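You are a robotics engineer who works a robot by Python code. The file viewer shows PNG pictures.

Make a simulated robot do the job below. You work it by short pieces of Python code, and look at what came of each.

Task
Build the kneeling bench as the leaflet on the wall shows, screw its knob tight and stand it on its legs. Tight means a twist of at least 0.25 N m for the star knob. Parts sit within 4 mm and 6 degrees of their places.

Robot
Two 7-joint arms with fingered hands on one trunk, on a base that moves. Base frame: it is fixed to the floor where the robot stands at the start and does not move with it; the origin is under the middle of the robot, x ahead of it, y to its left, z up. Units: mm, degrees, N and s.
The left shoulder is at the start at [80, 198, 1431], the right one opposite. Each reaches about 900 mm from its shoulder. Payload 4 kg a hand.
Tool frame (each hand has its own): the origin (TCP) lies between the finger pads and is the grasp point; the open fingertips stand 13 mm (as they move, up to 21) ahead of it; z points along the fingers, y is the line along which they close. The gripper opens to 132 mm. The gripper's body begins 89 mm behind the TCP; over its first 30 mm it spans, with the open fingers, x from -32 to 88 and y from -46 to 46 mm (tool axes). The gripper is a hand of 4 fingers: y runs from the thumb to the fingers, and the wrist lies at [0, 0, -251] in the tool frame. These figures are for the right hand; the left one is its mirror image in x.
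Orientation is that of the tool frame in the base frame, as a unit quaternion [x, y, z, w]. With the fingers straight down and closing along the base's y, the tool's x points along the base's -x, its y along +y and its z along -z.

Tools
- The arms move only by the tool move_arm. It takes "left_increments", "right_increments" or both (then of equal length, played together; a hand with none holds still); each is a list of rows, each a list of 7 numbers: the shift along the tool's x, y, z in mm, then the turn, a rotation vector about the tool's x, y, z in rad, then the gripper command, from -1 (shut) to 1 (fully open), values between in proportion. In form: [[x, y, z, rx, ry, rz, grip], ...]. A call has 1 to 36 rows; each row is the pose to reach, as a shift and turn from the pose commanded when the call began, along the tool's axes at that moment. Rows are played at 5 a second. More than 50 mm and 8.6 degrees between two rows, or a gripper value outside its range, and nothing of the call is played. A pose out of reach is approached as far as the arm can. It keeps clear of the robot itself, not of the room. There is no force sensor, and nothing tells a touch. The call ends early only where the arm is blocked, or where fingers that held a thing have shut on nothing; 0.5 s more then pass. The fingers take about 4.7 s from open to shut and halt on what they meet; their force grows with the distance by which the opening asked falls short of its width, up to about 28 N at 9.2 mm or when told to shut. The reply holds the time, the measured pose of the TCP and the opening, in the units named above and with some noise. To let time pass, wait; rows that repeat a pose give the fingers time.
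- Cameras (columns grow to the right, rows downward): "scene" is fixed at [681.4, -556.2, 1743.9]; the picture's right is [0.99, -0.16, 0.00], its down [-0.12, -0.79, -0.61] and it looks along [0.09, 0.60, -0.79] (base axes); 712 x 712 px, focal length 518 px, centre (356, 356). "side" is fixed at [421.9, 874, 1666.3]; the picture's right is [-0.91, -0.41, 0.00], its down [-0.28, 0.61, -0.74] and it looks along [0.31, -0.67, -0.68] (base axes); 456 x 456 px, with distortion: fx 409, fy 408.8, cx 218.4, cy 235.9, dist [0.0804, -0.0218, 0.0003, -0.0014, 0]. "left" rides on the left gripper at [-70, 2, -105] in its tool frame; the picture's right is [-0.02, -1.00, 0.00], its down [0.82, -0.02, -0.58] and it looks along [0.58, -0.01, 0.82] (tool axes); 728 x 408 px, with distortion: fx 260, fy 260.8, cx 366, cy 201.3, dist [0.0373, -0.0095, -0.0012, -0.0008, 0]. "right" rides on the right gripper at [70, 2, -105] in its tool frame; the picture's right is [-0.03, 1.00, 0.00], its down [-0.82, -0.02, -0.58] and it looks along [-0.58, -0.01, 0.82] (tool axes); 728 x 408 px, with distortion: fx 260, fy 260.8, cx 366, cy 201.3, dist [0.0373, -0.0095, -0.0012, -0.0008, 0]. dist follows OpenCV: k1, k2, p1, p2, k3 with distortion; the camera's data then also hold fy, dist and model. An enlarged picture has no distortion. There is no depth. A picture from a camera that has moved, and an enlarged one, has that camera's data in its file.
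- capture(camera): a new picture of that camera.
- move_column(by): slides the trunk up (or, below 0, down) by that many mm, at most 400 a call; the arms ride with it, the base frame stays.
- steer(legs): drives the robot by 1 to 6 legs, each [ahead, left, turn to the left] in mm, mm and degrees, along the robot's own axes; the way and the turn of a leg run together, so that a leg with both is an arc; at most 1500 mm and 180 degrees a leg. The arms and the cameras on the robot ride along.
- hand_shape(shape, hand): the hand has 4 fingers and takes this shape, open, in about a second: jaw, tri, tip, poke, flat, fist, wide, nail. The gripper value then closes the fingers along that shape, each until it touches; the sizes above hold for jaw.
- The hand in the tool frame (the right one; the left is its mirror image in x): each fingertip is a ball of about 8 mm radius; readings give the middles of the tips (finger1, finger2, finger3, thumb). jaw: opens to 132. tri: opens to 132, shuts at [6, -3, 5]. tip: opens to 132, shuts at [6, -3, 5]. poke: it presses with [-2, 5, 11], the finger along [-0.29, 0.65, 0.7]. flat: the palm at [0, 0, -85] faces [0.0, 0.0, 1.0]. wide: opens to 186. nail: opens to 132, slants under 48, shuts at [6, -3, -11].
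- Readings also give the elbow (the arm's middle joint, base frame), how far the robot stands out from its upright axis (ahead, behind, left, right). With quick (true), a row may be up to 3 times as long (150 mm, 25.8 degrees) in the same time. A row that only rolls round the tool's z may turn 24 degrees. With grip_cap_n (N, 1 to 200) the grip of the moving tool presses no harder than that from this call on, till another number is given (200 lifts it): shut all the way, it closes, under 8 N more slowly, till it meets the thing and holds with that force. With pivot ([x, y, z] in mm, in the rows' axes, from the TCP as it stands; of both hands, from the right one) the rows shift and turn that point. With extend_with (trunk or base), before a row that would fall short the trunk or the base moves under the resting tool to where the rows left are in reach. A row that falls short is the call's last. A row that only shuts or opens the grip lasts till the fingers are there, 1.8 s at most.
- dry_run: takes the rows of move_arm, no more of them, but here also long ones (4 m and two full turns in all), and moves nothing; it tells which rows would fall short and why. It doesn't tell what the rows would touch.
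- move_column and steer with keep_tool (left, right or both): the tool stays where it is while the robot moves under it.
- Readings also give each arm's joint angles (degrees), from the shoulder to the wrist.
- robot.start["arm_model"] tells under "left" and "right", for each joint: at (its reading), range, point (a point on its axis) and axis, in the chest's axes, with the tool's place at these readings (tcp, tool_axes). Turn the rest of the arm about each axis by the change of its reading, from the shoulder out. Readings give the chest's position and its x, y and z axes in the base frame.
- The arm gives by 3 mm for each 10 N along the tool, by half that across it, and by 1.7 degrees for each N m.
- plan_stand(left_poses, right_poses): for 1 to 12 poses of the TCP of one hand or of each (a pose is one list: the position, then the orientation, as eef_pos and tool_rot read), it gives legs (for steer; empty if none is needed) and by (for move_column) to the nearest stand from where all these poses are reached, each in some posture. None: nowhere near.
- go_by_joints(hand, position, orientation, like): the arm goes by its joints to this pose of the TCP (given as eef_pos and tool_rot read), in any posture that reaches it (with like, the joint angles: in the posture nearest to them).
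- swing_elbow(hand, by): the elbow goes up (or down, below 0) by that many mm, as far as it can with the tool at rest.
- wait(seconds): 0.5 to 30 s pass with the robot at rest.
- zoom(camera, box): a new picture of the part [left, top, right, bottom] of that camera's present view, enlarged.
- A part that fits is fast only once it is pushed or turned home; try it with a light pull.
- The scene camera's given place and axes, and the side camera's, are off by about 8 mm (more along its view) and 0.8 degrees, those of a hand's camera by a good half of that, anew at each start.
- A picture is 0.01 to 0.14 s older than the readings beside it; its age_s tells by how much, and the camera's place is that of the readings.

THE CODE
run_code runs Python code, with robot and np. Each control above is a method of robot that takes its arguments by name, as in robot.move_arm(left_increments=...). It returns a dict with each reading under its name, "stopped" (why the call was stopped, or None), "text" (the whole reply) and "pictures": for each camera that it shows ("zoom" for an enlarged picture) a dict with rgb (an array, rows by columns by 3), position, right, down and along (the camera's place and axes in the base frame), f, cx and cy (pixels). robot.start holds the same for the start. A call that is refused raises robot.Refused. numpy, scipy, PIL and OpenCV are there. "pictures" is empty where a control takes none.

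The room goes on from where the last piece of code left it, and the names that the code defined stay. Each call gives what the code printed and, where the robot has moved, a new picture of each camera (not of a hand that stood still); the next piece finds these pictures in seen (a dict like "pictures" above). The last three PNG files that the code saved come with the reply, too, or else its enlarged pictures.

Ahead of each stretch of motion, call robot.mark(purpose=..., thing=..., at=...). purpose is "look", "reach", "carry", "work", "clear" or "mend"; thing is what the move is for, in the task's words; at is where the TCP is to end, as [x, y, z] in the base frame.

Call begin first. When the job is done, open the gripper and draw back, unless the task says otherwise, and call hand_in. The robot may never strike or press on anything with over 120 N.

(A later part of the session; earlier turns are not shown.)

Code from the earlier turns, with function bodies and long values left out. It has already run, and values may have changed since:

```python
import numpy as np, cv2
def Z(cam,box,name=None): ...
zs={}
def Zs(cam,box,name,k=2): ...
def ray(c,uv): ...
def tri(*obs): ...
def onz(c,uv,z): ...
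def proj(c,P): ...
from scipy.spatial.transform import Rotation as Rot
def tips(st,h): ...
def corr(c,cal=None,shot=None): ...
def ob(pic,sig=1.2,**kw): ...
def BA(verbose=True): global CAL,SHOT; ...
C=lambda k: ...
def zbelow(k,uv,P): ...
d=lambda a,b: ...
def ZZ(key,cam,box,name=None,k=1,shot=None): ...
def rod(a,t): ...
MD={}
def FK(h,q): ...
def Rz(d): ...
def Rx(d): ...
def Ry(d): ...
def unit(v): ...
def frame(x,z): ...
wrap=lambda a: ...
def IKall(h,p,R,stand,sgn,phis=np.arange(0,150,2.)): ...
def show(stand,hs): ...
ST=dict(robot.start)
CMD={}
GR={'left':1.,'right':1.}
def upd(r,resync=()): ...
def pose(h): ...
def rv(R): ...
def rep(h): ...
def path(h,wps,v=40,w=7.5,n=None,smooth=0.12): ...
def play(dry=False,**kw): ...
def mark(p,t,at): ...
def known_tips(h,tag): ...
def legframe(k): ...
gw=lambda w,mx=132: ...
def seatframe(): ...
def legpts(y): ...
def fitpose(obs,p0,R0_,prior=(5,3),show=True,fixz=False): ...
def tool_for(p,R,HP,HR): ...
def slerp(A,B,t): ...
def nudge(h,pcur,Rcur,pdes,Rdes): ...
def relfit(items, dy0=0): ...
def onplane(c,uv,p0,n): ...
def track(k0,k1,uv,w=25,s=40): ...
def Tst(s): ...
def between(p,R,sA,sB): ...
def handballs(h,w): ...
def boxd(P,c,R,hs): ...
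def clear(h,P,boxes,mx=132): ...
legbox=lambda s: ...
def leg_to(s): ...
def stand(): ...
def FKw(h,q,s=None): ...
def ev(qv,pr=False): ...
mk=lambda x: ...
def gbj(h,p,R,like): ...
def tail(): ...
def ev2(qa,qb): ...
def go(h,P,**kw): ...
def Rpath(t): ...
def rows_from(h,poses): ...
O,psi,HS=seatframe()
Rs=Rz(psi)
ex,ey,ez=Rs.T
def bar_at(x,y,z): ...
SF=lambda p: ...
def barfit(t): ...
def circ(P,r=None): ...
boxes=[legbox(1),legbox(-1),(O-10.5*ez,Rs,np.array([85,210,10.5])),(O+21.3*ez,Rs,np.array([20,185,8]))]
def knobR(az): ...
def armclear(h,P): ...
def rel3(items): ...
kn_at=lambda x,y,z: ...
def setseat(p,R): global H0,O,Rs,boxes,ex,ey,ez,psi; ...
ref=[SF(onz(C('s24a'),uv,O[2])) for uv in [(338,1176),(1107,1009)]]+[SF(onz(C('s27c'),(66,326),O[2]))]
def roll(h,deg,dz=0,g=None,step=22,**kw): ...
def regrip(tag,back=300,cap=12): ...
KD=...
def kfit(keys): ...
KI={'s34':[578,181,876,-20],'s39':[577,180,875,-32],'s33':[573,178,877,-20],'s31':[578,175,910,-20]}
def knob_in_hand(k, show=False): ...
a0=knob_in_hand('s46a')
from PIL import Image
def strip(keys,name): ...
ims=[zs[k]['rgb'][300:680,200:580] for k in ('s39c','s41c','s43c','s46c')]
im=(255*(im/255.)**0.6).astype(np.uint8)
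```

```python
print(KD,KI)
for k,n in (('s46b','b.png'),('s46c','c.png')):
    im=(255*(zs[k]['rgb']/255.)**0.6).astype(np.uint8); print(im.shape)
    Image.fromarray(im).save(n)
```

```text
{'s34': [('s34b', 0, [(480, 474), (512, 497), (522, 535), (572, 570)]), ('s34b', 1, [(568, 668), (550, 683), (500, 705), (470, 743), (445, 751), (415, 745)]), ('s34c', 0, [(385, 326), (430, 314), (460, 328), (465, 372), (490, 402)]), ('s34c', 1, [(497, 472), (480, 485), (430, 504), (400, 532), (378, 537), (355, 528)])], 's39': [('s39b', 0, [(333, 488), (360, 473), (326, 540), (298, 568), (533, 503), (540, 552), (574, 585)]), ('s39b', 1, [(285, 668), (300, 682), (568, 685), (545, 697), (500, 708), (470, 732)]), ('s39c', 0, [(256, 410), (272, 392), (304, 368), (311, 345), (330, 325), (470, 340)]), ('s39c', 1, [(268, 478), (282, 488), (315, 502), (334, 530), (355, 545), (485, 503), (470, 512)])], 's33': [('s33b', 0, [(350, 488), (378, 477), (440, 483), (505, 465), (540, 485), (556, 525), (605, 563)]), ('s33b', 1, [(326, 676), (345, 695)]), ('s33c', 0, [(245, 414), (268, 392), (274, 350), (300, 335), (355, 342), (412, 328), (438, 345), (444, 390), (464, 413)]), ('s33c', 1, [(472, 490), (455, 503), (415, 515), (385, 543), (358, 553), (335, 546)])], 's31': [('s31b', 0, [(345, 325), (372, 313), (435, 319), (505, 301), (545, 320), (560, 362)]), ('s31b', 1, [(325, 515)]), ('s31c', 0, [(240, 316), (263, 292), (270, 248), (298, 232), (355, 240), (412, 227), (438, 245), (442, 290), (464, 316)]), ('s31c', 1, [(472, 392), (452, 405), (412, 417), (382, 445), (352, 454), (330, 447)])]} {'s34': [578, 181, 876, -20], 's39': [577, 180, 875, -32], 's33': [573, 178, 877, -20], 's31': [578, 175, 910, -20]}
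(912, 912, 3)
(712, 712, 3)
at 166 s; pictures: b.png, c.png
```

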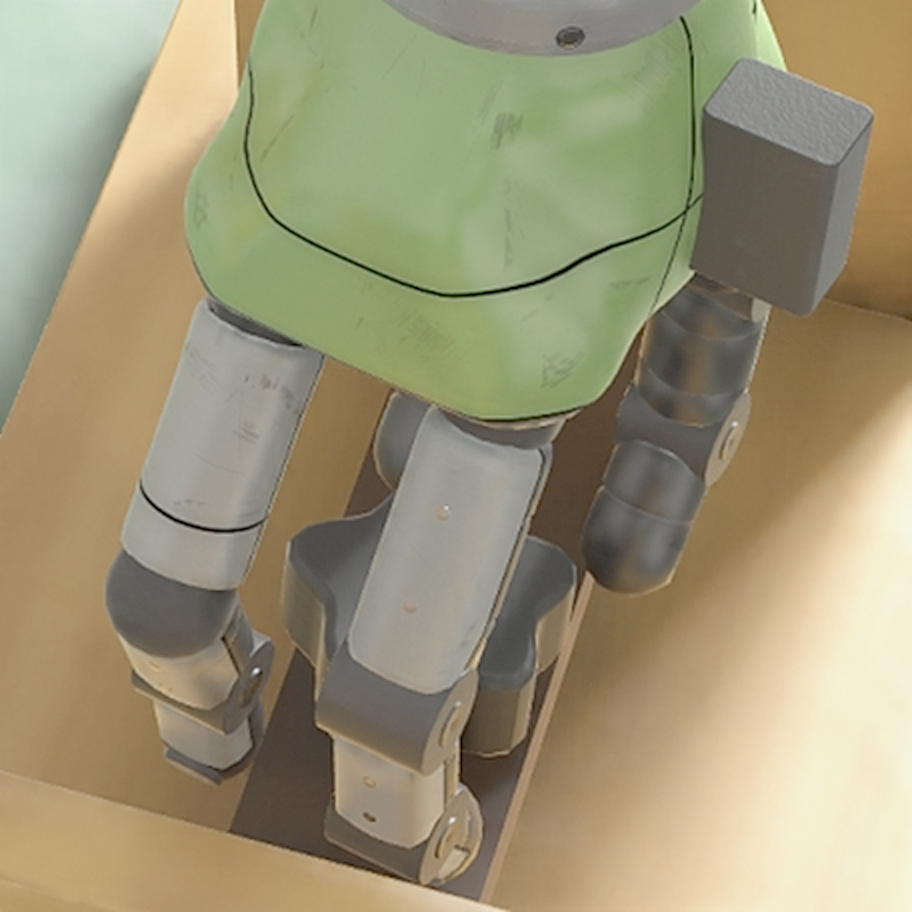

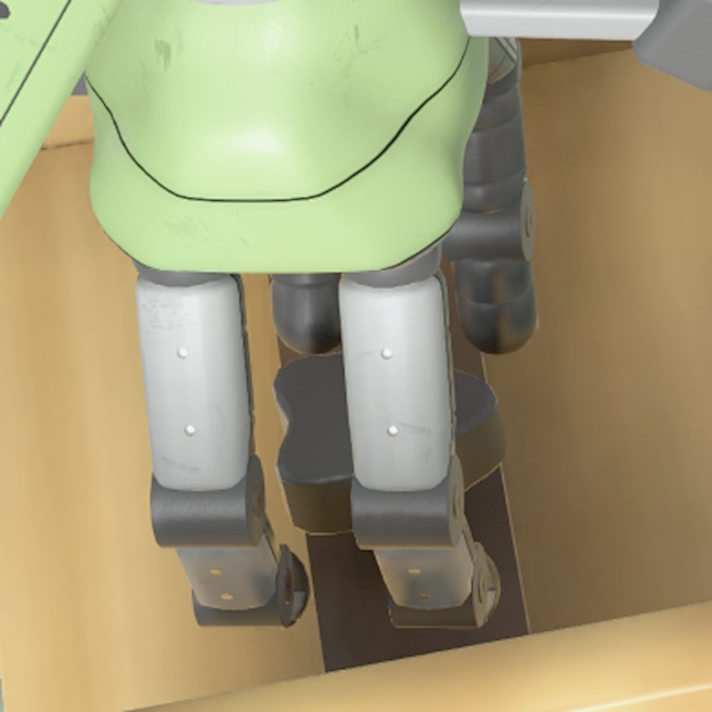

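```python
KD['s46']=[('s46b',0,[(289,543),(308,527),(365,512),(388,497),(530,536),(560,546),(576,566)]),('s46b',1,[(286,630),(298,650),(316,668),(470,752),(506,754),(525,736),(555,660)]),
           ('s46c',0,[(274,385),(281,368),(302,357),(340,353),(456,372),(484,381),(497,400)]),('s46c',1,[(294,524),(315,533),(348,531),(502,462),(485,477),(466,491)])]
KI['s46']=[577,180,872,-68]
kfit(['s34','s39','s33','s31','s46'])
```

```text
[20.27, 2.91, 7.98] 0.3126833906845812
s34 [578.07, 181.43, 877.65, -23.6] mid over seat 54.78
s39 [577.58, 179.86, 876.38, -35.01] mid over seat 53.51
s33 [573.23, 178.17, 877.71, -22.94] mid over seat 54.83
s31 [577.63, 175.26, 910.51, -23.34] mid over seat 87.63
s46 [577.44, 180.43, 873.53, -72.41] mid over seat 50.65
at 166 s; pictures: none, as the robot has not moved
```

```python
def bench_shift(k0,k1,pts=((354,1036),(1118,882))):
    out=[]
    g0=cv2.cvtColor(zs[k0]['rgb'],cv2.COLOR_RGB2GRAY); g1=cv2.cvtColor(zs[k1]['rgb'],cv2.COLOR_RGB2GRAY)
    for u,v in pts:
        T=g0[v-45:v+45,u-45:u+45]; S=g1[v-200:v+200,u-200:u+200]
        m=cv2.matchTemplate(S,T,cv2.TM_CCOEFF_NORMED); _,sc,_,loc=cv2.minMaxLoc(m); out.append((loc[0]-155,loc[1]-155,round(sc,2)))
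    return out
def step_turn(tag,deg,k0,**kw):
    r=roll('right',deg,dz=-1.25*deg/360,**kw)
    ZZ(tag+'a','right',[270,110,470,270],'a.png',2,tag+'a'); a=knob_in_hand(tag+'a')
    ZZ(tag+'c','scene',[212,335,330,453],None,2); b=bench_shift(k0,tag+'c'); print(' bench px',b,ST['right_fingertips'])
    return a,b
ZZ('s47c','scene',[212,335,330,453],None,2)
done=0
for i in range(3):
    a,b=step_turn('s48%d'%i,100,'s47c'); done+=100
    slip=(a[3]-a0[3]+36)%72-36; print('slip',slip)
    if abs(slip)>2 or max(abs(x) for q in b for x in q[:2])>10: break
print(done)
```

```text
right t=168.5 p=[576.2 180.6 873. ] w=27.2 q=[ -25.5  -19.5   70.3   57.8   53.3 -139.2  -56.8] chest=[ 168.4   19.1 1299.4] err=[-0.9 -1.3 -2.1] rot=[-0.07, 0.09, 0.2]
["right joints allow a turn about the tool's z of: [240.0, -130.0]"]
s480a knob in hand [-0.63, -1.9, -7.74, 63.64] 20.1
 bench px [(0, 0, 1.0), (0, 0, 1.0)] [[17.5, 19.1, 4.7], [-17.5, 20.3, 4.0], [-18.1, -20.4, 4.2], [18.9, -17.6, 3.9]]
slip -0.22999821234469664
right t=170.1 p=[578.5 181.7 873.4] w=27.1 q=[ -25.7  -25.2   86.    41.4   45.4 -128.    36. ] chest=[ 170.3   19.2 1298.6] err=[ 1.4 -0.2 -1.4] rot=[-0.36, -0.02, -0.22]
["right joints allow a turn about the tool's z of: [140.0, -230.0]"]
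s481a knob in hand [0.45, -1.68, -6.96, 62.86] 20.5
 bench px [(1, 0, 0.99), (1, 1, 0.99)] [[17.5, 19.1, 4.7], [-18.2, 21.2, 4.8], [-18.1, -20.4, 4.2], [18.9, -17.6, 3.9]]
slip -1.0050788462413465
right t=171.6 p=[578.8 181.1 871.8] w=27.4 q=[ -25.5  -26.8   92.6   33.8   43.  -123.8  132.6] chest=[ 169.5   18.9 1295.4] err=[ 1.7 -0.8 -2.6] rot=[-0.15, 0.05, 0.51]
["right joints allow a turn about the tool's z of: [40.0, -330.0]"]
s482a knob in hand [-2.8, 0.02, -7.94, 58.97] 20.5
 bench px [(-5, 1, 0.97), (-4, 4, 0.98)] [[18.2, 17.1, 4.3], [-17.9, 22.0, 4.7], [-18.1, -20.4, 4.2], [18.9, -17.6, 3.9]]
slip -4.89380085524629
300
at 172 s; pictures: scene, right, side, a.png
```

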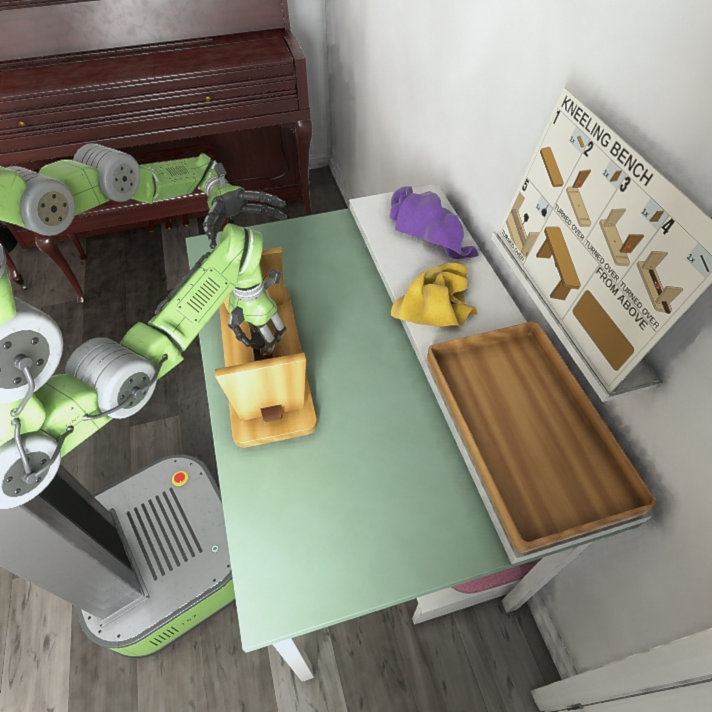

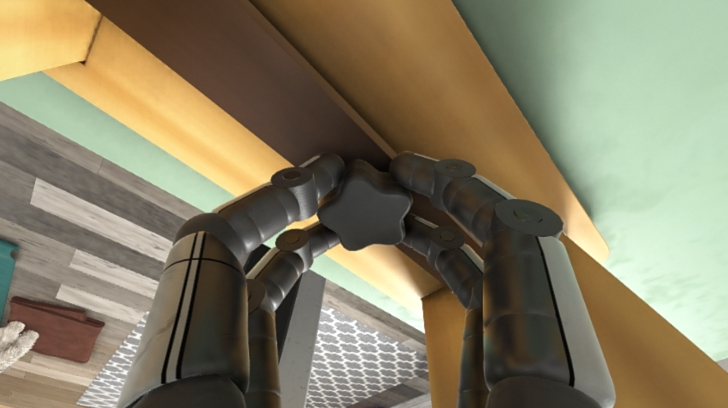

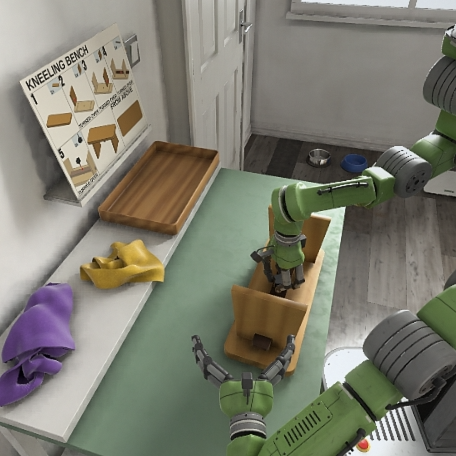

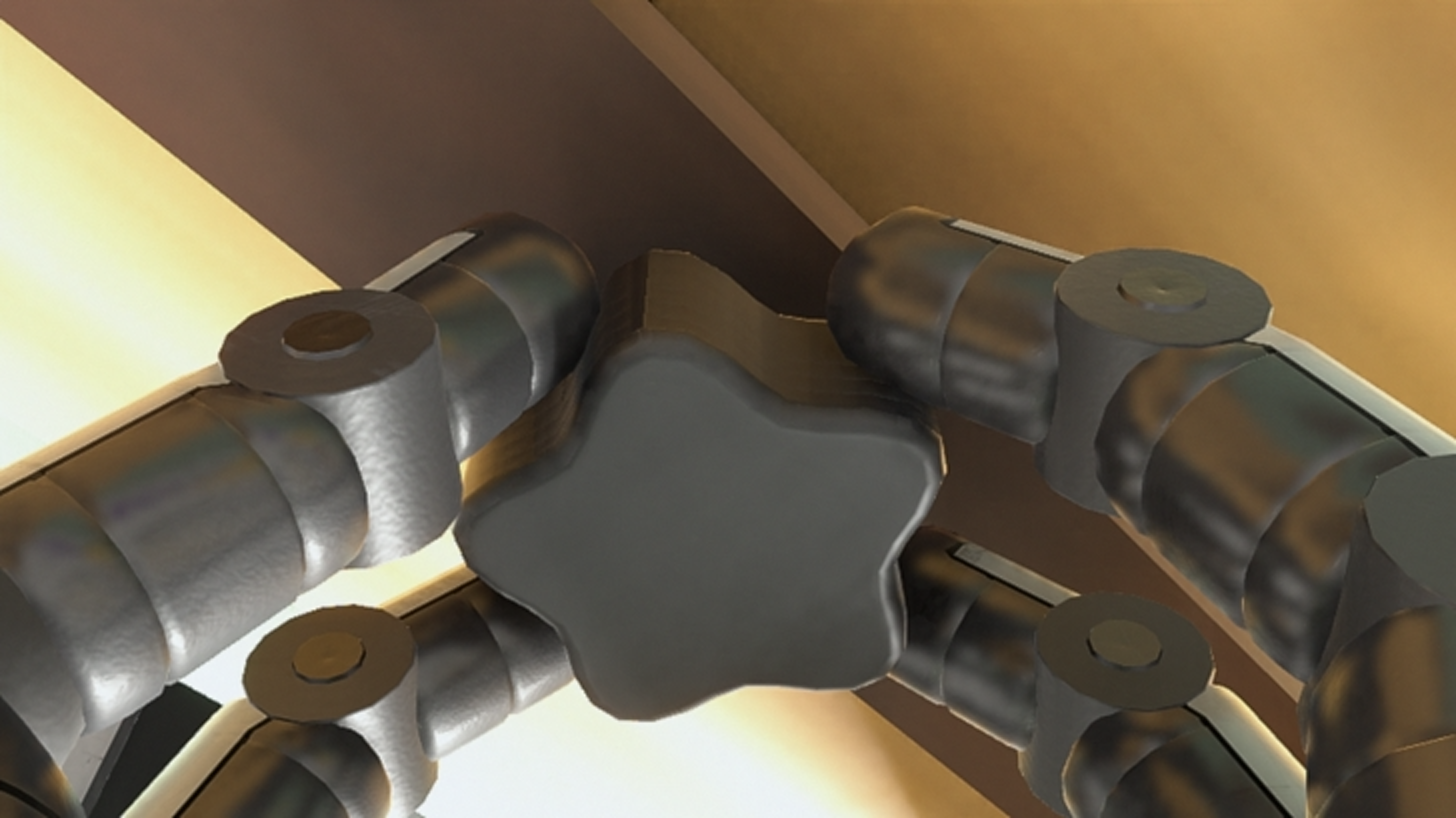

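```python
def twist(n=12,h='right'):
    out=[]
    for i in range(n):
        r=robot.capture(camera=h)
        if h+'_tool_rot' not in r: print(r.keys()); return r
        R=Rot.from_quat(r[h+'_tool_rot']).as_matrix(); out.append(np.r_[rv(R@CMD[h][1].T),np.array(r[h+'_eef_pos'])-CMD[h][0]])
    out=np.array(out); print('t',r.get('clock'),'mean',out.mean(0).round(2).tolist(),'sd',out.std(0).round(2).tolist()); return out.mean(0)
m=twist()
```

```text
dict_keys(['stopped', 'text', 'taken', 'pictures'])
at 172 s; pictures: none, as the robot has not moved
```

```python
def camR(z): return np.stack([z['right'],z['down'],z['along']],1)
def yaw(z): return np.degrees(np.arctan2(z['right'][1],z['right'][0]))
for k in ('s38a','s40a','s42a','s45a','s482a'): print(k, round(yaw(zs[k]),3), np.round(zs[k]['position'],2))
for i in range(3):
    z=ZZ('tmp','right',[270,110,470,270],None,2,'tmp'); print(round(yaw(z),3),np.round(z['position'],2))
print(m['text'][:600])
```

```text
s38a -40.762 [621.7 232.1 982.3]
s40a -40.746 [622.1 233.4 981.4]
s42a -40.896 [623.7 231.6 980.2]
s45a -40.933 [623.6 233.6 978. ]
s482a -40.274 [623.2 232.6 977.5]
-40.274 [623.2 232.6 977.5]
-40.274 [623.2 232.6 977.5]
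-40.274 [623.2 232.6 977.5]
taken
at 172 s; pictures: 305_zoom.png, 306_zoom.png, 307_zoom.png
```

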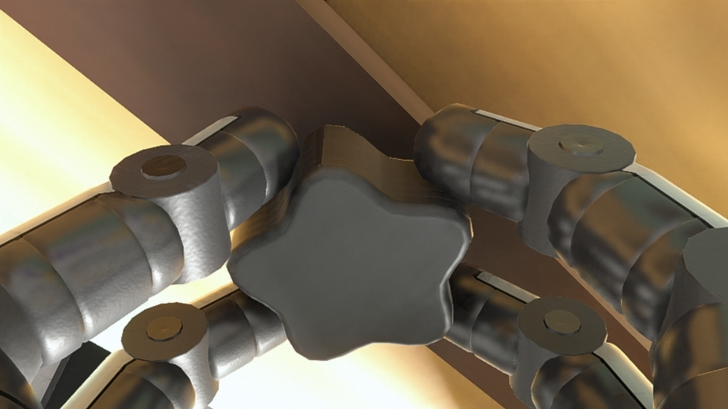

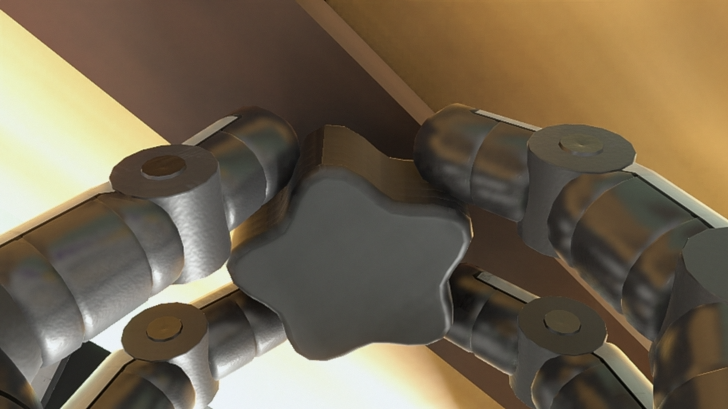

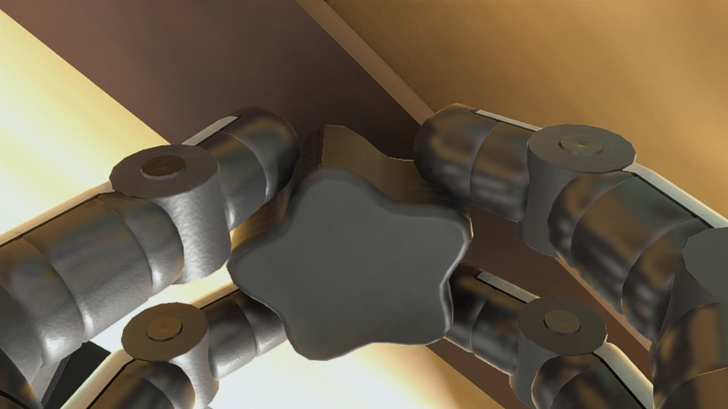

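```python
mark('work','star knob',CMD['right'][0])
pc,Rc=CMD['right']; g=GR['right']
P=[(pc,Rc,g),(pc,Rc@Rz(2),g),(pc,Rc@Rz(6),g),(pc,Rc@Rz(10),g),(pc,Rc@Rz(12),g)]
r=play(right=P,grip_cap_n=200)
ZZ('s49a','right',[270,110,470,270],'a.png',2,'s49a'); a=knob_in_hand('s49a')
ZZ('s49c','scene',[212,335,330,453],None,2); print(bench_shift('s47c','s49c'),ST['right_fingertips']); print(yaw(zs['s49a'])+12)
```

```text
right t=172.9 p=[576.8 180.5 871.7] w=27.3 q=[ -25.6  -26.    90.1   37.2   44.8 -126.8  146.4] chest=[ 168.1   18.8 1292.1] err=[-0.3 -1.4 -2.7] rot=[-0.33, 0.25, 0.7]
s49a knob in hand [-0.99, -0.83, -7.95, 59.9] 20.2
[(-18, 1, 0.98), (-17, 7, 0.98)] [[18.0, 16.5, 3.2], [-18.2, 20.6, 4.0], [-17.7, -19.5, 1.7], [19.8, -15.9, 3.1]]
-40.12049367233123
at 173 s; pictures: scene, right, left, side, a.png
```

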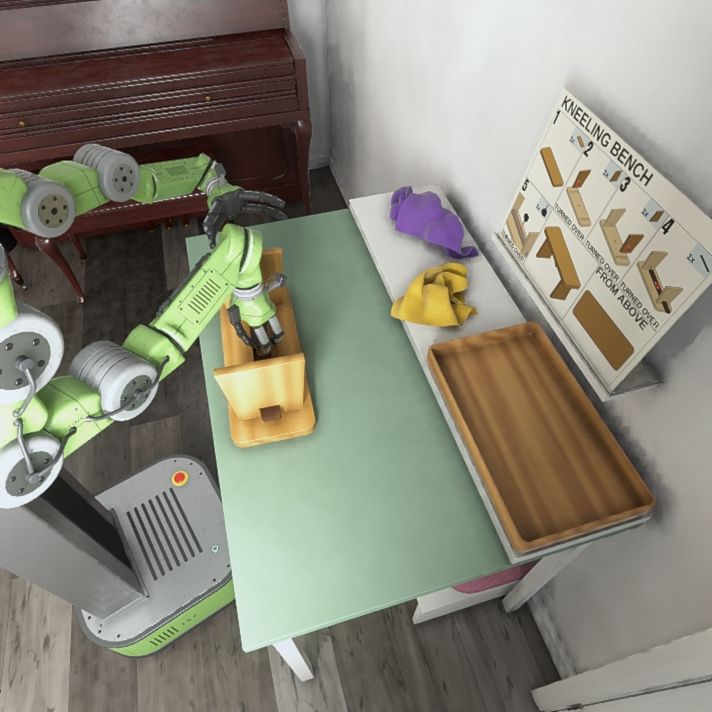

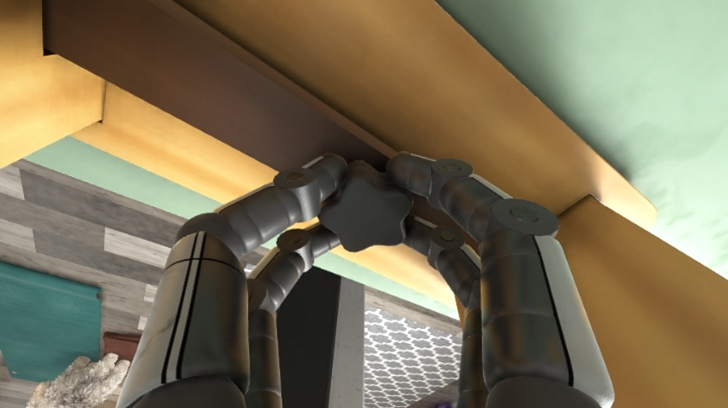

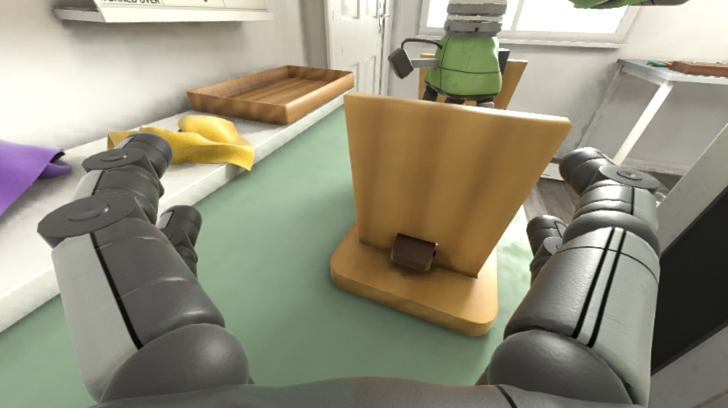

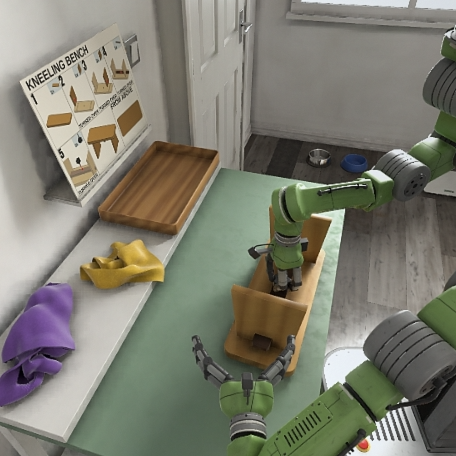

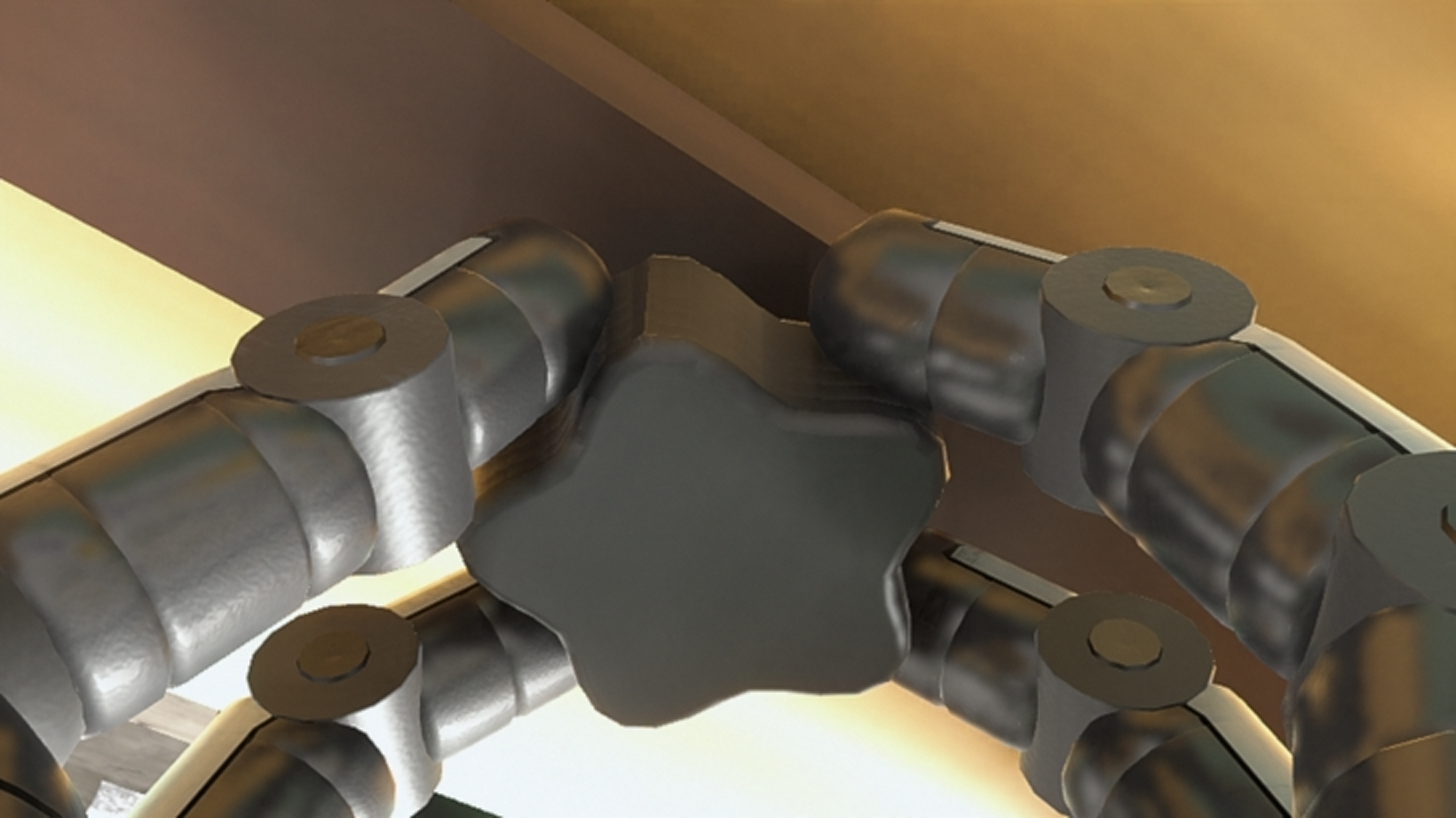

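```python
pc,Rc=CMD['right']; g=GR['right']
P=[(pc,Rc@Rz(3),g),(pc,Rc@Rz(7),g),(pc,Rc@Rz(10),g)]
r=play(right=P)
ZZ('s50a','right',[270,110,470,270],'a.png',2,'s50a'); a=knob_in_hand('s50a')
ZZ('s50c','scene',[212,335,330,453],'c.png',2); print(bench_shift('s47c','s50c'),ST['right_fingertips']); print(yaw(zs['s50a'])+22)
ZZ('s50b','side',[218,278,318,378],'b.png',3)
```

```text
right t=173.9 p=[578.2 181.  872.5] w=27.4 q=[ -25.5  -25.7   88.5   39.    45.1 -127.4  156.4] chest=[ 169.5   19.1 1293.4] err=[ 1.1 -0.9 -1.9] rot=[-0.25, 0.05, 0.87]
s50a knob in hand [-1.19, -0.77, -7.3, 59.11] 20.3
[(-31, -4, 0.97), (-28, 12, 0.98)] [[18.0, 15.2, 2.5], [-18.2, 20.6, 4.0], [-18.3, -19.3, 4.1], [19.8, -15.9, 3.1]]
-39.92818710042193
at 174 s; pictures: scene, right, left, side, a.png, c.png, b.png
```

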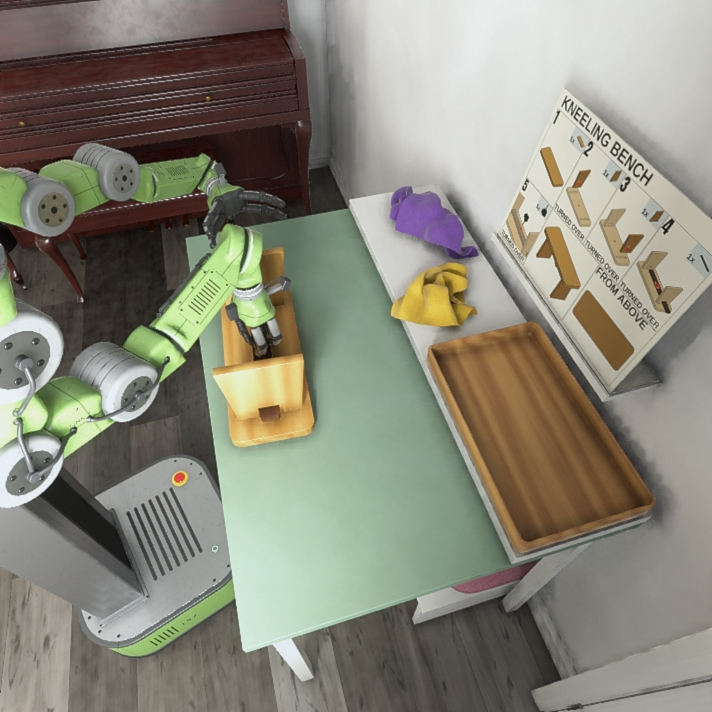

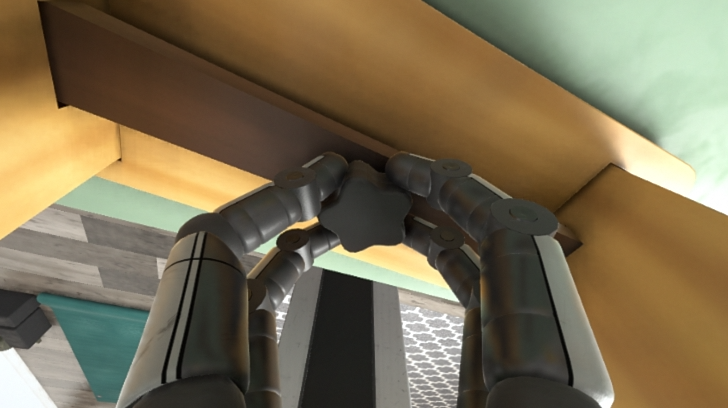

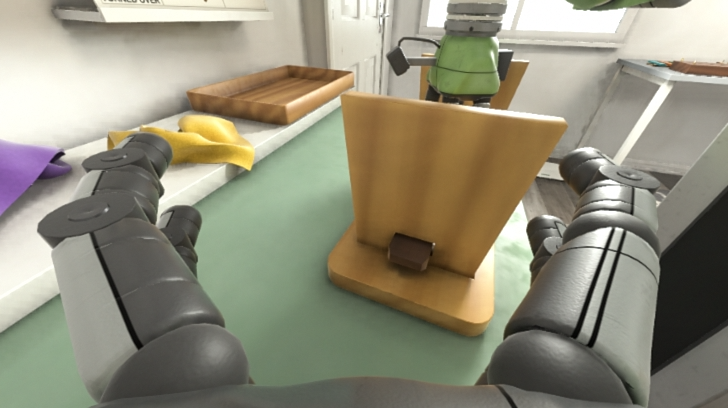

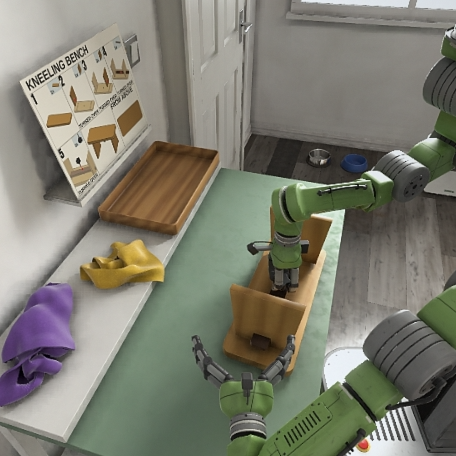

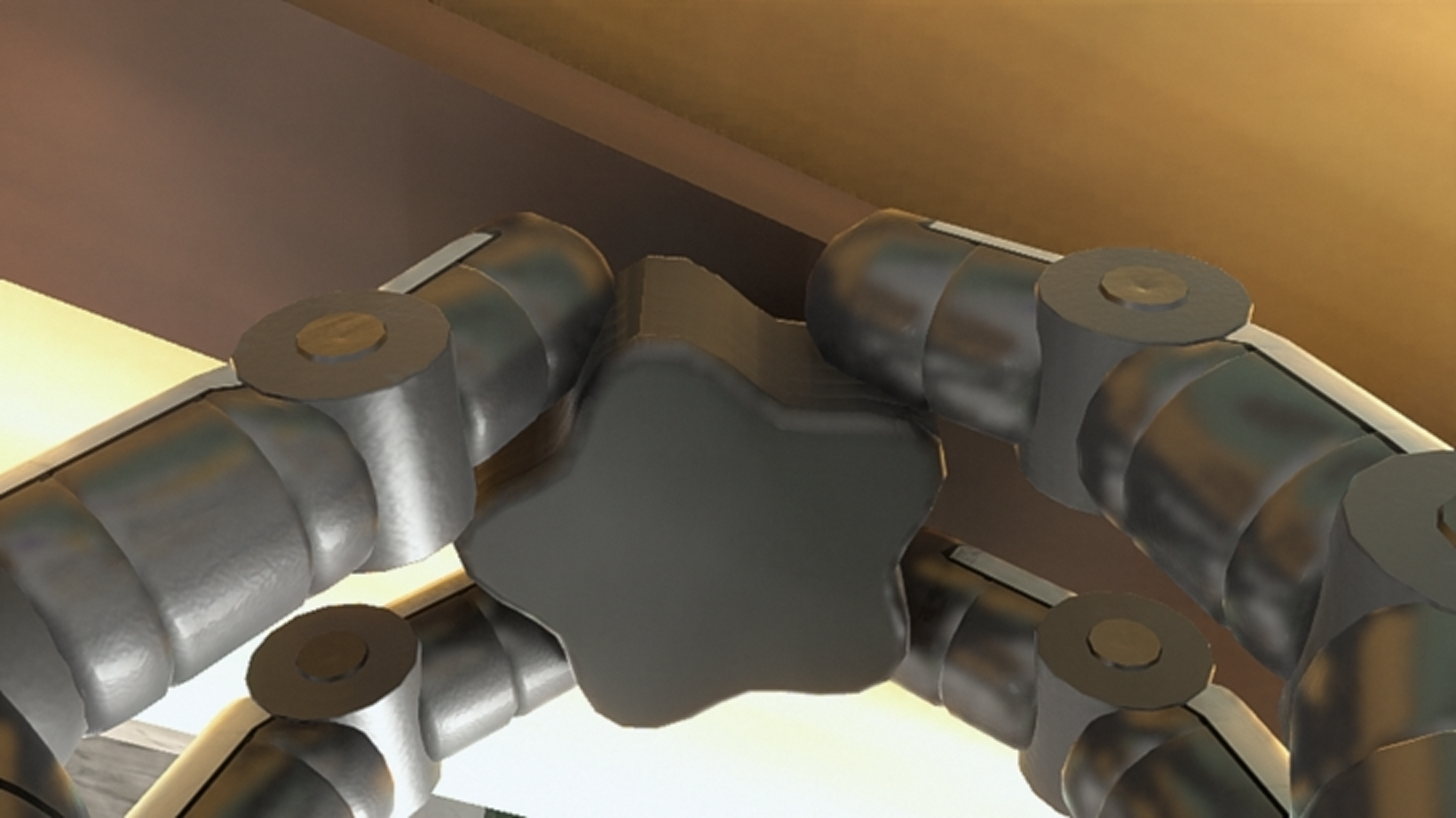

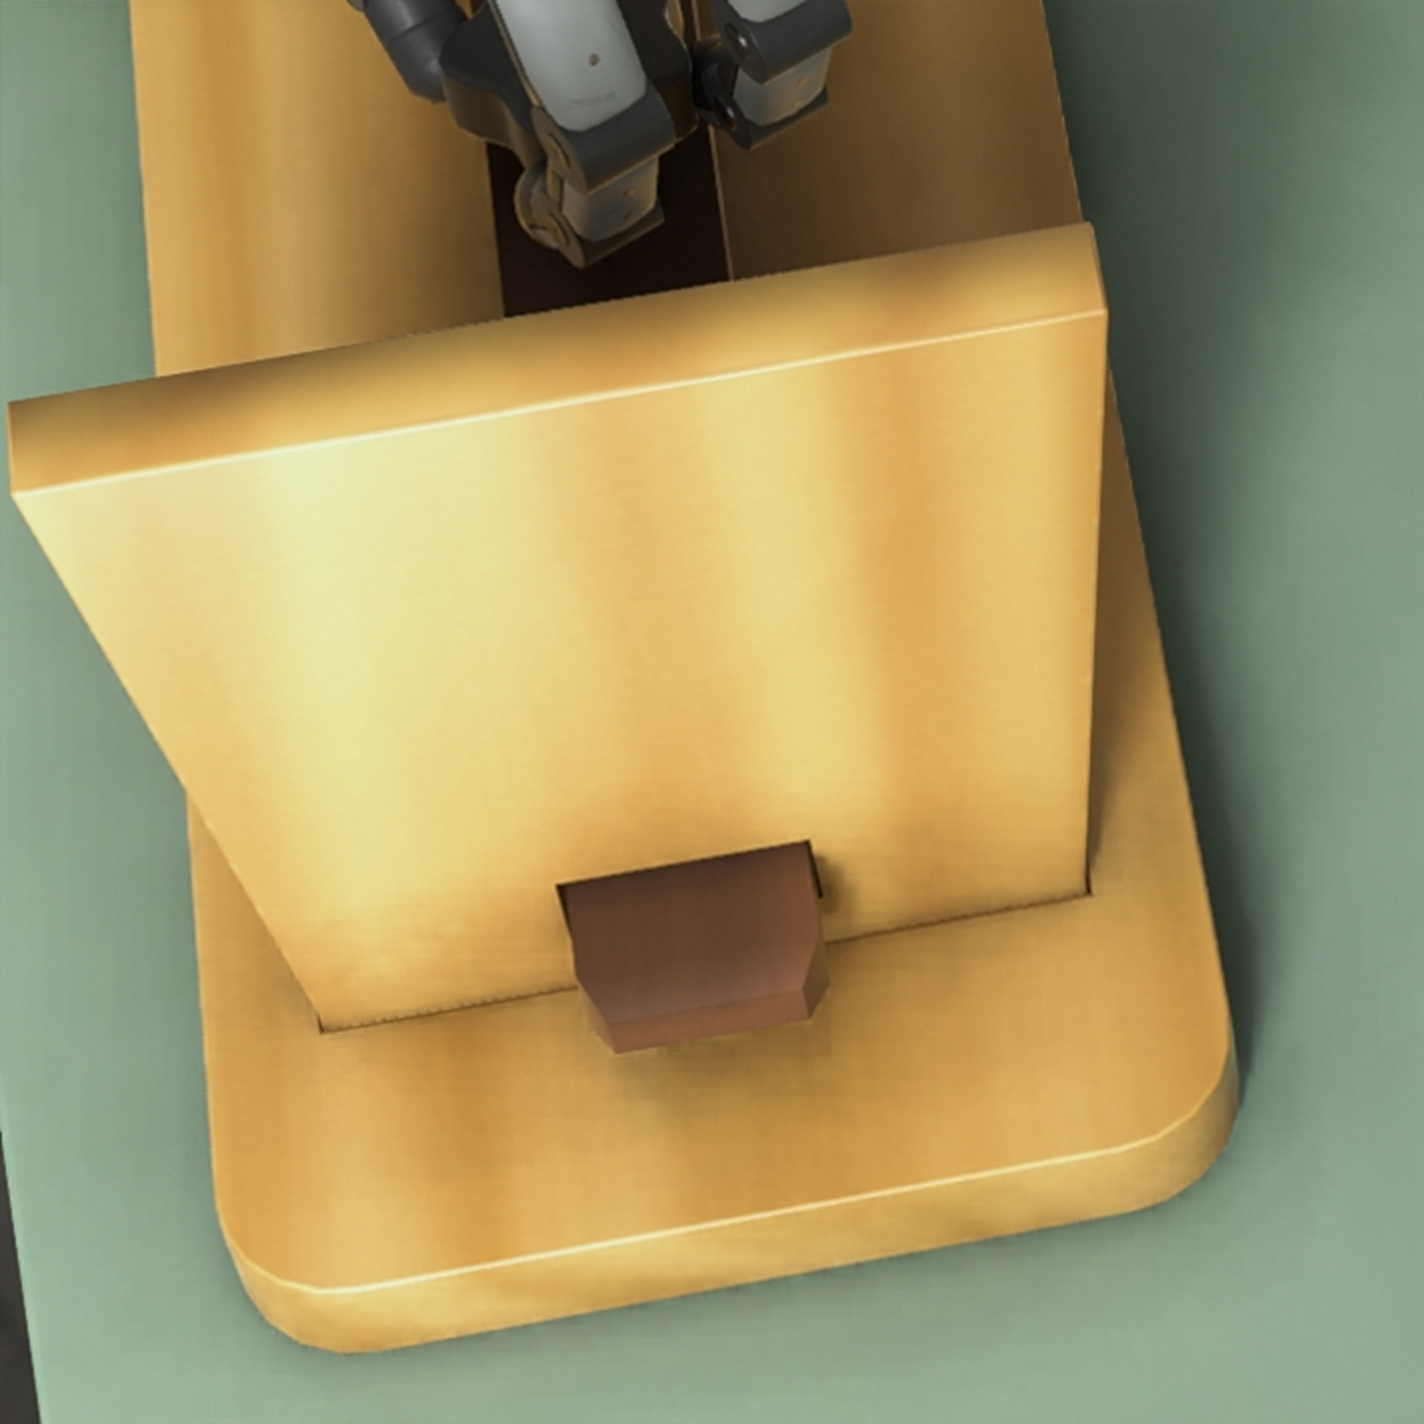

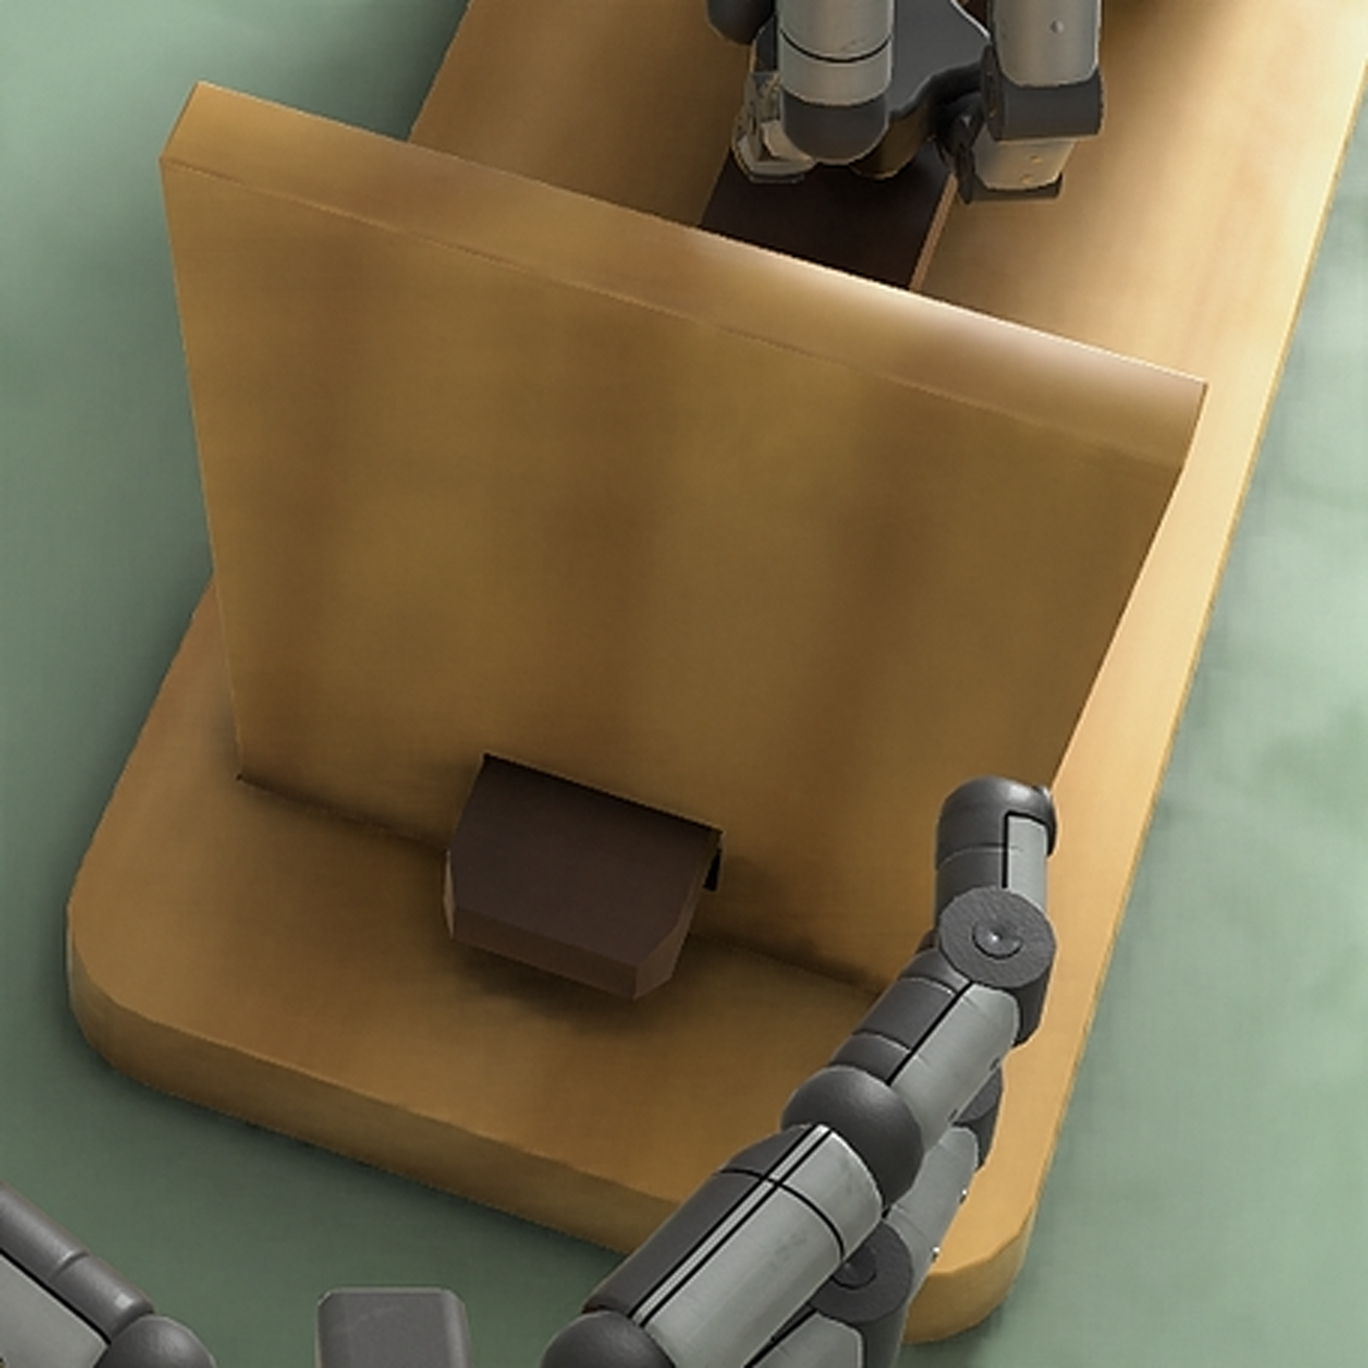

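```python
p_,R_=fitpose([('s50c',ref[0],(321,1033),2),('s50c',ref[1],(1091,895),2),('s50b',ref[2],(236,779),2)],O,Rs,prior=(20,10),fixz=True)
setseat(p_,R_)
K=stand(); print('K',K, ST['stands out'], ST['trunk travel left (down, up)'])
RFL=frame(-ez,-ey); RFR=frame(ez,ey)
# left hand in base-relative frame
pl,Rl=between(*CMD['left'],K,(0,0,0,K[3])); print('left rel',pl,Rl.round(3))
for dist in (553,):
    b=O-dist*ex; D=(b[0],b[1],psi,K[3]); print('D',D)
    pl,Rl=between(*CMD['left'],K,D); print('left at D',SF(pl),rv(Rl@RFL.T))
    for cz in (1295,1255,1215):
        for h,RF,s in (('left',RFL,1),('right',RFR,-1)):
            for zz,ang in ((55,0),(150,0),(150,180),(85,180)):
                o=IKall(h,O+s*153*ey+zz*ez,rod(ey,np.radians(-ang))@RF,D[:3]+(cz,),-1)
                print(cz,h,zz,ang,len(o),o[0].round(0) if o else None,o[-1].round(0) if o else None)
print(MD['right']['lo'],MD['right']['hi'])
```

```text
res [-0.7  0.5  0.7 -0.3 -0.3  0.2]
seat [576.7 180.5 822.9] 2.98
K (165.3, 18.7, 25.0, 1298.0) [655.0, 275.0, 517.0, 302.0] [-705.0, 135.0]
left rel [554.8 209.8 969.9] [[ 0.  1.  0.]
 [ 0.  0. -1.]
 [-1.  0. -0.]]
D (np.float64(24.42312389388303), np.float64(151.82810908420083), np.float64(2.977149690184565), 1298.0)
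left at D [  1.8 209.8 147. ] [ 0.1 -0.   0.1]
1295 left 55 0 0 None None
1295 left 150 0 8 [  24.   26.   40.    3.  141. -147.   37.] [  24.   31.    8.   46.  149. -150.   55.]
1295 left 150 180 8 [  24.   26.   40.    3.  141. -147. -143.] [  24.   31.    8.   46.  149. -150. -125.]
1295 left 85 180 3 [  24.   51.   -5.   12.  132. -142. -159.] [  24.   48.   -5.   19.  135. -144. -154.]
1295 right 55 0 0 None None
1295 right 150 0 8 [  24.   26.   40.    3.  141. -147.   37.] [  24.   31.    8.   46.  149. -150.   55.]
1295 right 150 180 8 [  24.   26.   40.    3.  141. -147. -143.] [  24.   31.    8.   46.  149. -150. -125.]
1295 right 85 180 3 [  24.   51.   -5.   12.  132. -142. -159.] [  24.   48.   -5.   19.  135. -144. -154.]
1255 left 55 0 6 [  24.   45.   10.    3.  132. -142.   21.] [  24.   41.    1.   27.  139. -146.   35.]
1255 left 150 0 9 [  24.   20.   52.    4.  144. -148.   45.] [  24.   27.   12.   53.  153. -150.   64.]
1255 left 150 180 9 [  24.   20.   52.    4.  144. -148. -135.] [  24.   27.   12.   53.  153. -150. -116.]
1255 left 85 180 7 [  24.   31.   30.    4.  138. -145. -148.] [  24.   34.    5.   39.  146. -149. -132.]
1255 right 55 0 6 [  24.   45.   10.    3.  132. -142.   21.] [  24.   41.    1.   27.  139. -146.   35.]
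1255 right 150 0 9 [  24.   20.   52.    4.  144. -148.   45.] [  24.   27.   12.   53.  153. -150.   64.]
1255 right 150 180 9 [  24.   20.   52.    4.  144. -148. -135.] [  24.   27.   12.   53.  153. -150. -116.]
1255 right 85 180 7 [  24.   31.   30.    4.  138. -145. -148.] [  24.   34.    5.   39.  146. -149. -132.]
1215 left 55 0 7 [  24.   29.   35.    4.  139. -146.   35.] [  24.   31.    9.   40.  147. -149.   50.]
1215 left 150 0 10 [  24.   17.   60.    5.  148. -149.   53.] [  24.   29.    8.   63.  155. -149.   72.]
1215 left 150 180 10 [  24.   17.   60.    5.  148. -149. -127.] [  24.   29.    8.   63.  155. -149. -108.]
1215 left 85 180 9 [  24.   24.   46.    3.  142. -147. -140.] [  24.   32.    3.   53.  151. -150. -120.]
1215 right 55 0 7 [  24.   29.   35.    4.  139. -146.   35.] [  24.   31.    9.   40.  147. -149.   50.]
1215 right 150 0 10 [  24.   17.   60.    5.  148. -149.   53.] [  24.   29.    8.   63.  155. -149.   72.]
1215 right 150 180 10 [  24.   17.   60.    5.  148. -149. -127.] [  24.   29.    8.   63.  155. -149. -108.]
1215 right 85 180 9 [  24.   24.   46.    3.  142. -147. -140.] [  24.   32.    3.   53.  151. -150. -120.]
[-107.  -66.  -26.    2. -164. -164. -172.] [107. 124.  95. 147. 164. 164. 172.]
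at 174 s; pictures: none, as the robot has not moved
```

```python
b=O-554.5*ex; D=(b[0],b[1],psi,K[3])
pR,RR=between(O-262*ey+147*ez,RFR,D,K); print(pR)
pc,Rc=CMD['right']; gsave=GR['right']; GR['right']=gw(54,186)
W=[(pc+[2,0,45],slerp(Rc,RR,0.03),gw(66,186),22),(pc+[55,-15,130],slerp(Rc,RR,0.25),gw(95,186)),(pc+[140,-70,150],slerp(Rc,RR,0.6),gw(135,186)),(pR,RR,gw(166,186))]
PR=path('right',W); GR['right']=gsave
print(len(PR),clear('right',PR,boxes,186)); print(armclear('right',PR))
for p,R,g in PR[::2]:
    o=IKall('right',p,R,K,-1); print(p.round(0),len(o),o[0].round(0) if o else None,o[-1].round(0) if o else None)
play(dry=True,right=PR)
lg=leg_to(D); print(lg)
def along_leg(s0,lg,t):
    th=lg[2]*t; d=Rz(s0[2]+th/2)@np.array([lg[0],lg[1],0])*t*np.sinc(np.radians(th/2)/np.pi); return (s0[0]+d[0],s0[1]+d[1],s0[2]+th,s0[3])
SS=[along_leg(K,lg,t) for t in np.linspace(0,1,11)]; print(SS[-1],D)
print('left',clear('left',[between(*CMD['left'],K,s)+(GR['left'],) for s in SS],boxes,186))
print('right',clear('right',[between(pR,RR,K,s)+(gw(166,186),) for s in SS],boxes,186))
print([np.round(between(pR-251*RR[:,2],RR,K,s)[0]) for s in SS[::2]])
```

```text
[778.6  15.6 969.9]
18 [16, 34, 57, 70, 62, 57, 52, 56, 64, 70, 63, 48, 31, 15, 8, 31, 46, 52]
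Traceback (most recent call last):
  File "code102", line 6, in <module>
    print(len(PR),clear('right',PR,boxes,186)); print(armclear('right',PR))
                                                      ~~~~~~~~^^^^^^^^^^^^
  File "code75", line 8, in armclear
    o=IKall(h,p_,R_,stand(),-1); q=o[min(len(o)-1,len(o)//2)]; J=FKw(h,q)[2]; X=np.array([J[3]+(J[5]-J[3])*t for t in np.linspace(0,1,8)])
                                   ~^^^^^^^^^^^^^^^^^^^^^^^^^
IndexError: list index out of range
at 174 s; pictures: none, as the robot has not moved
```

```python
def evalpath(h,P,st):
    cl=clear(h,P,boxes,186); ac=[];n=[];qs=[]
    for p_,R_,g in P:
        o=IKall(h,p_,R_,st,-1); o=[q for q in o if abs(q[4])<163 and abs(q[5])<162 and abs(q[6])<170]; n.append(len(o))
        if not o: ac.append(-99); qs.append(None); continue
        c=[]
        for q in (o[0],o[-1]):
            J=FKw(h,q,st)[2]; X=np.array([J[3]+(J[5]-J[3])*t for t in np.linspace(0,1,8)]); c.append(min(boxd(X,*b).min() for b in boxes)-55)
        ac.append(int(min(c))); qs.append(o[len(o)//2])
    return cl,ac,n,qs
GR['right']=gw(54,186)
res=[]
for v1,f1,v2,f2 in [([60,-5,95],0.15,[165,-60,110],0.5),([70,0,85],0.12,[175,-50,100],0.45),([70,0,90],0.2,[175,-55,100],0.55),([80,0,80],0.15,[190,-55,95],0.5),([70,0,80],0.1,[180,-45,90],0.4)]:
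    W=[(pc+[2,0,38],slerp(Rc,RR,0.02),gw(64,186),22),(pc+v1,slerp(Rc,RR,f1),gw(82,186)),(pc+v2,slerp(Rc,RR,f2),gw(115,186)),(pR,RR,gw(166,186))]
    P=path('right',W); cl,ac,n,qs=evalpath('right',P,K); res.append((P,qs)); print(len(P),'\n cl',cl,'\n ac',ac,'\n n',n)
GR['right']=gsave
```

```text
18 
 cl [16, 34, 59, 68, 61, 56, 61, 58, 58, 44, 34, 22, 21, 14, 21, 36, 48, 52] 
 ac [56, 73, 77, 67, 52, 34, 29, 46, 61, 74, 86, 96, 105, 115, 133, 163, -99, -99] 
 n [7, 5, 5, 7, 8, 11, 13, 13, 13, 14, 14, 13, 12, 11, 8, 5, 0, 0]
18 
 cl [16, 35, 59, 71, 67, 67, 65, 61, 62, 47, 39, 27, 24, 16, 21, 36, 47, 52] 
 ac [56, 75, 74, 62, 34, 18, 30, 43, 58, 72, 85, 93, 103, 116, 131, 157, -99, -99] 
 n [7, 5, 5, 7, 10, 13, 13, 13, 13, 14, 14, 14, 12, 10, 8, 6, 0, 0]
18 
 cl [16, 35, 54, 71, 67, 62, 60, 48, 51, 48, 38, 29, 24, 18, 20, 34, 47, 52] 
 ac [56, 74, 74, 59, 37, 17, 25, 40, 55, 68, 82, 92, 102, 113, 129, 156, -99, -99] 
 n [7, 5, 5, 8, 10, 13, 13, 13, 13, 14, 14, 13, 11, 10, 9, 6, 0, 0]
19 
 cl [16, 33, 53, 71, 67, 69, 63, 58, 64, 59, 49, 39, 30, 27, 18, 23, 36, 48, 52] 
 ac [56, 73, 70, 48, 28, 10, 22, 40, 51, 66, 77, 88, 96, 107, 118, 134, 161, -99, -99] 
 n [7, 5, 6, 9, 11, 13, 13, 13, 14, 15, 15, 13, 12, 11, 10, 8, 6, 0, 0]
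19 
 cl [16, 35, 56, 72, 68, 67, 66, 61, 63, 54, 44, 35, 26, 23, 16, 22, 36, 48, 52] 
 ac [56, 74, 78, 66, 46, 26, 21, 39, 51, 66, 78, 87, 98, 108, 119, 135, 162, -99, -99] 
 n [7, 5, 5, 7, 9, 11, 13, 13, 14, 14, 14, 14, 12, 11, 10, 8, 5, 0, 0]
at 174 s; pictures: none, as the robot has not moved
```

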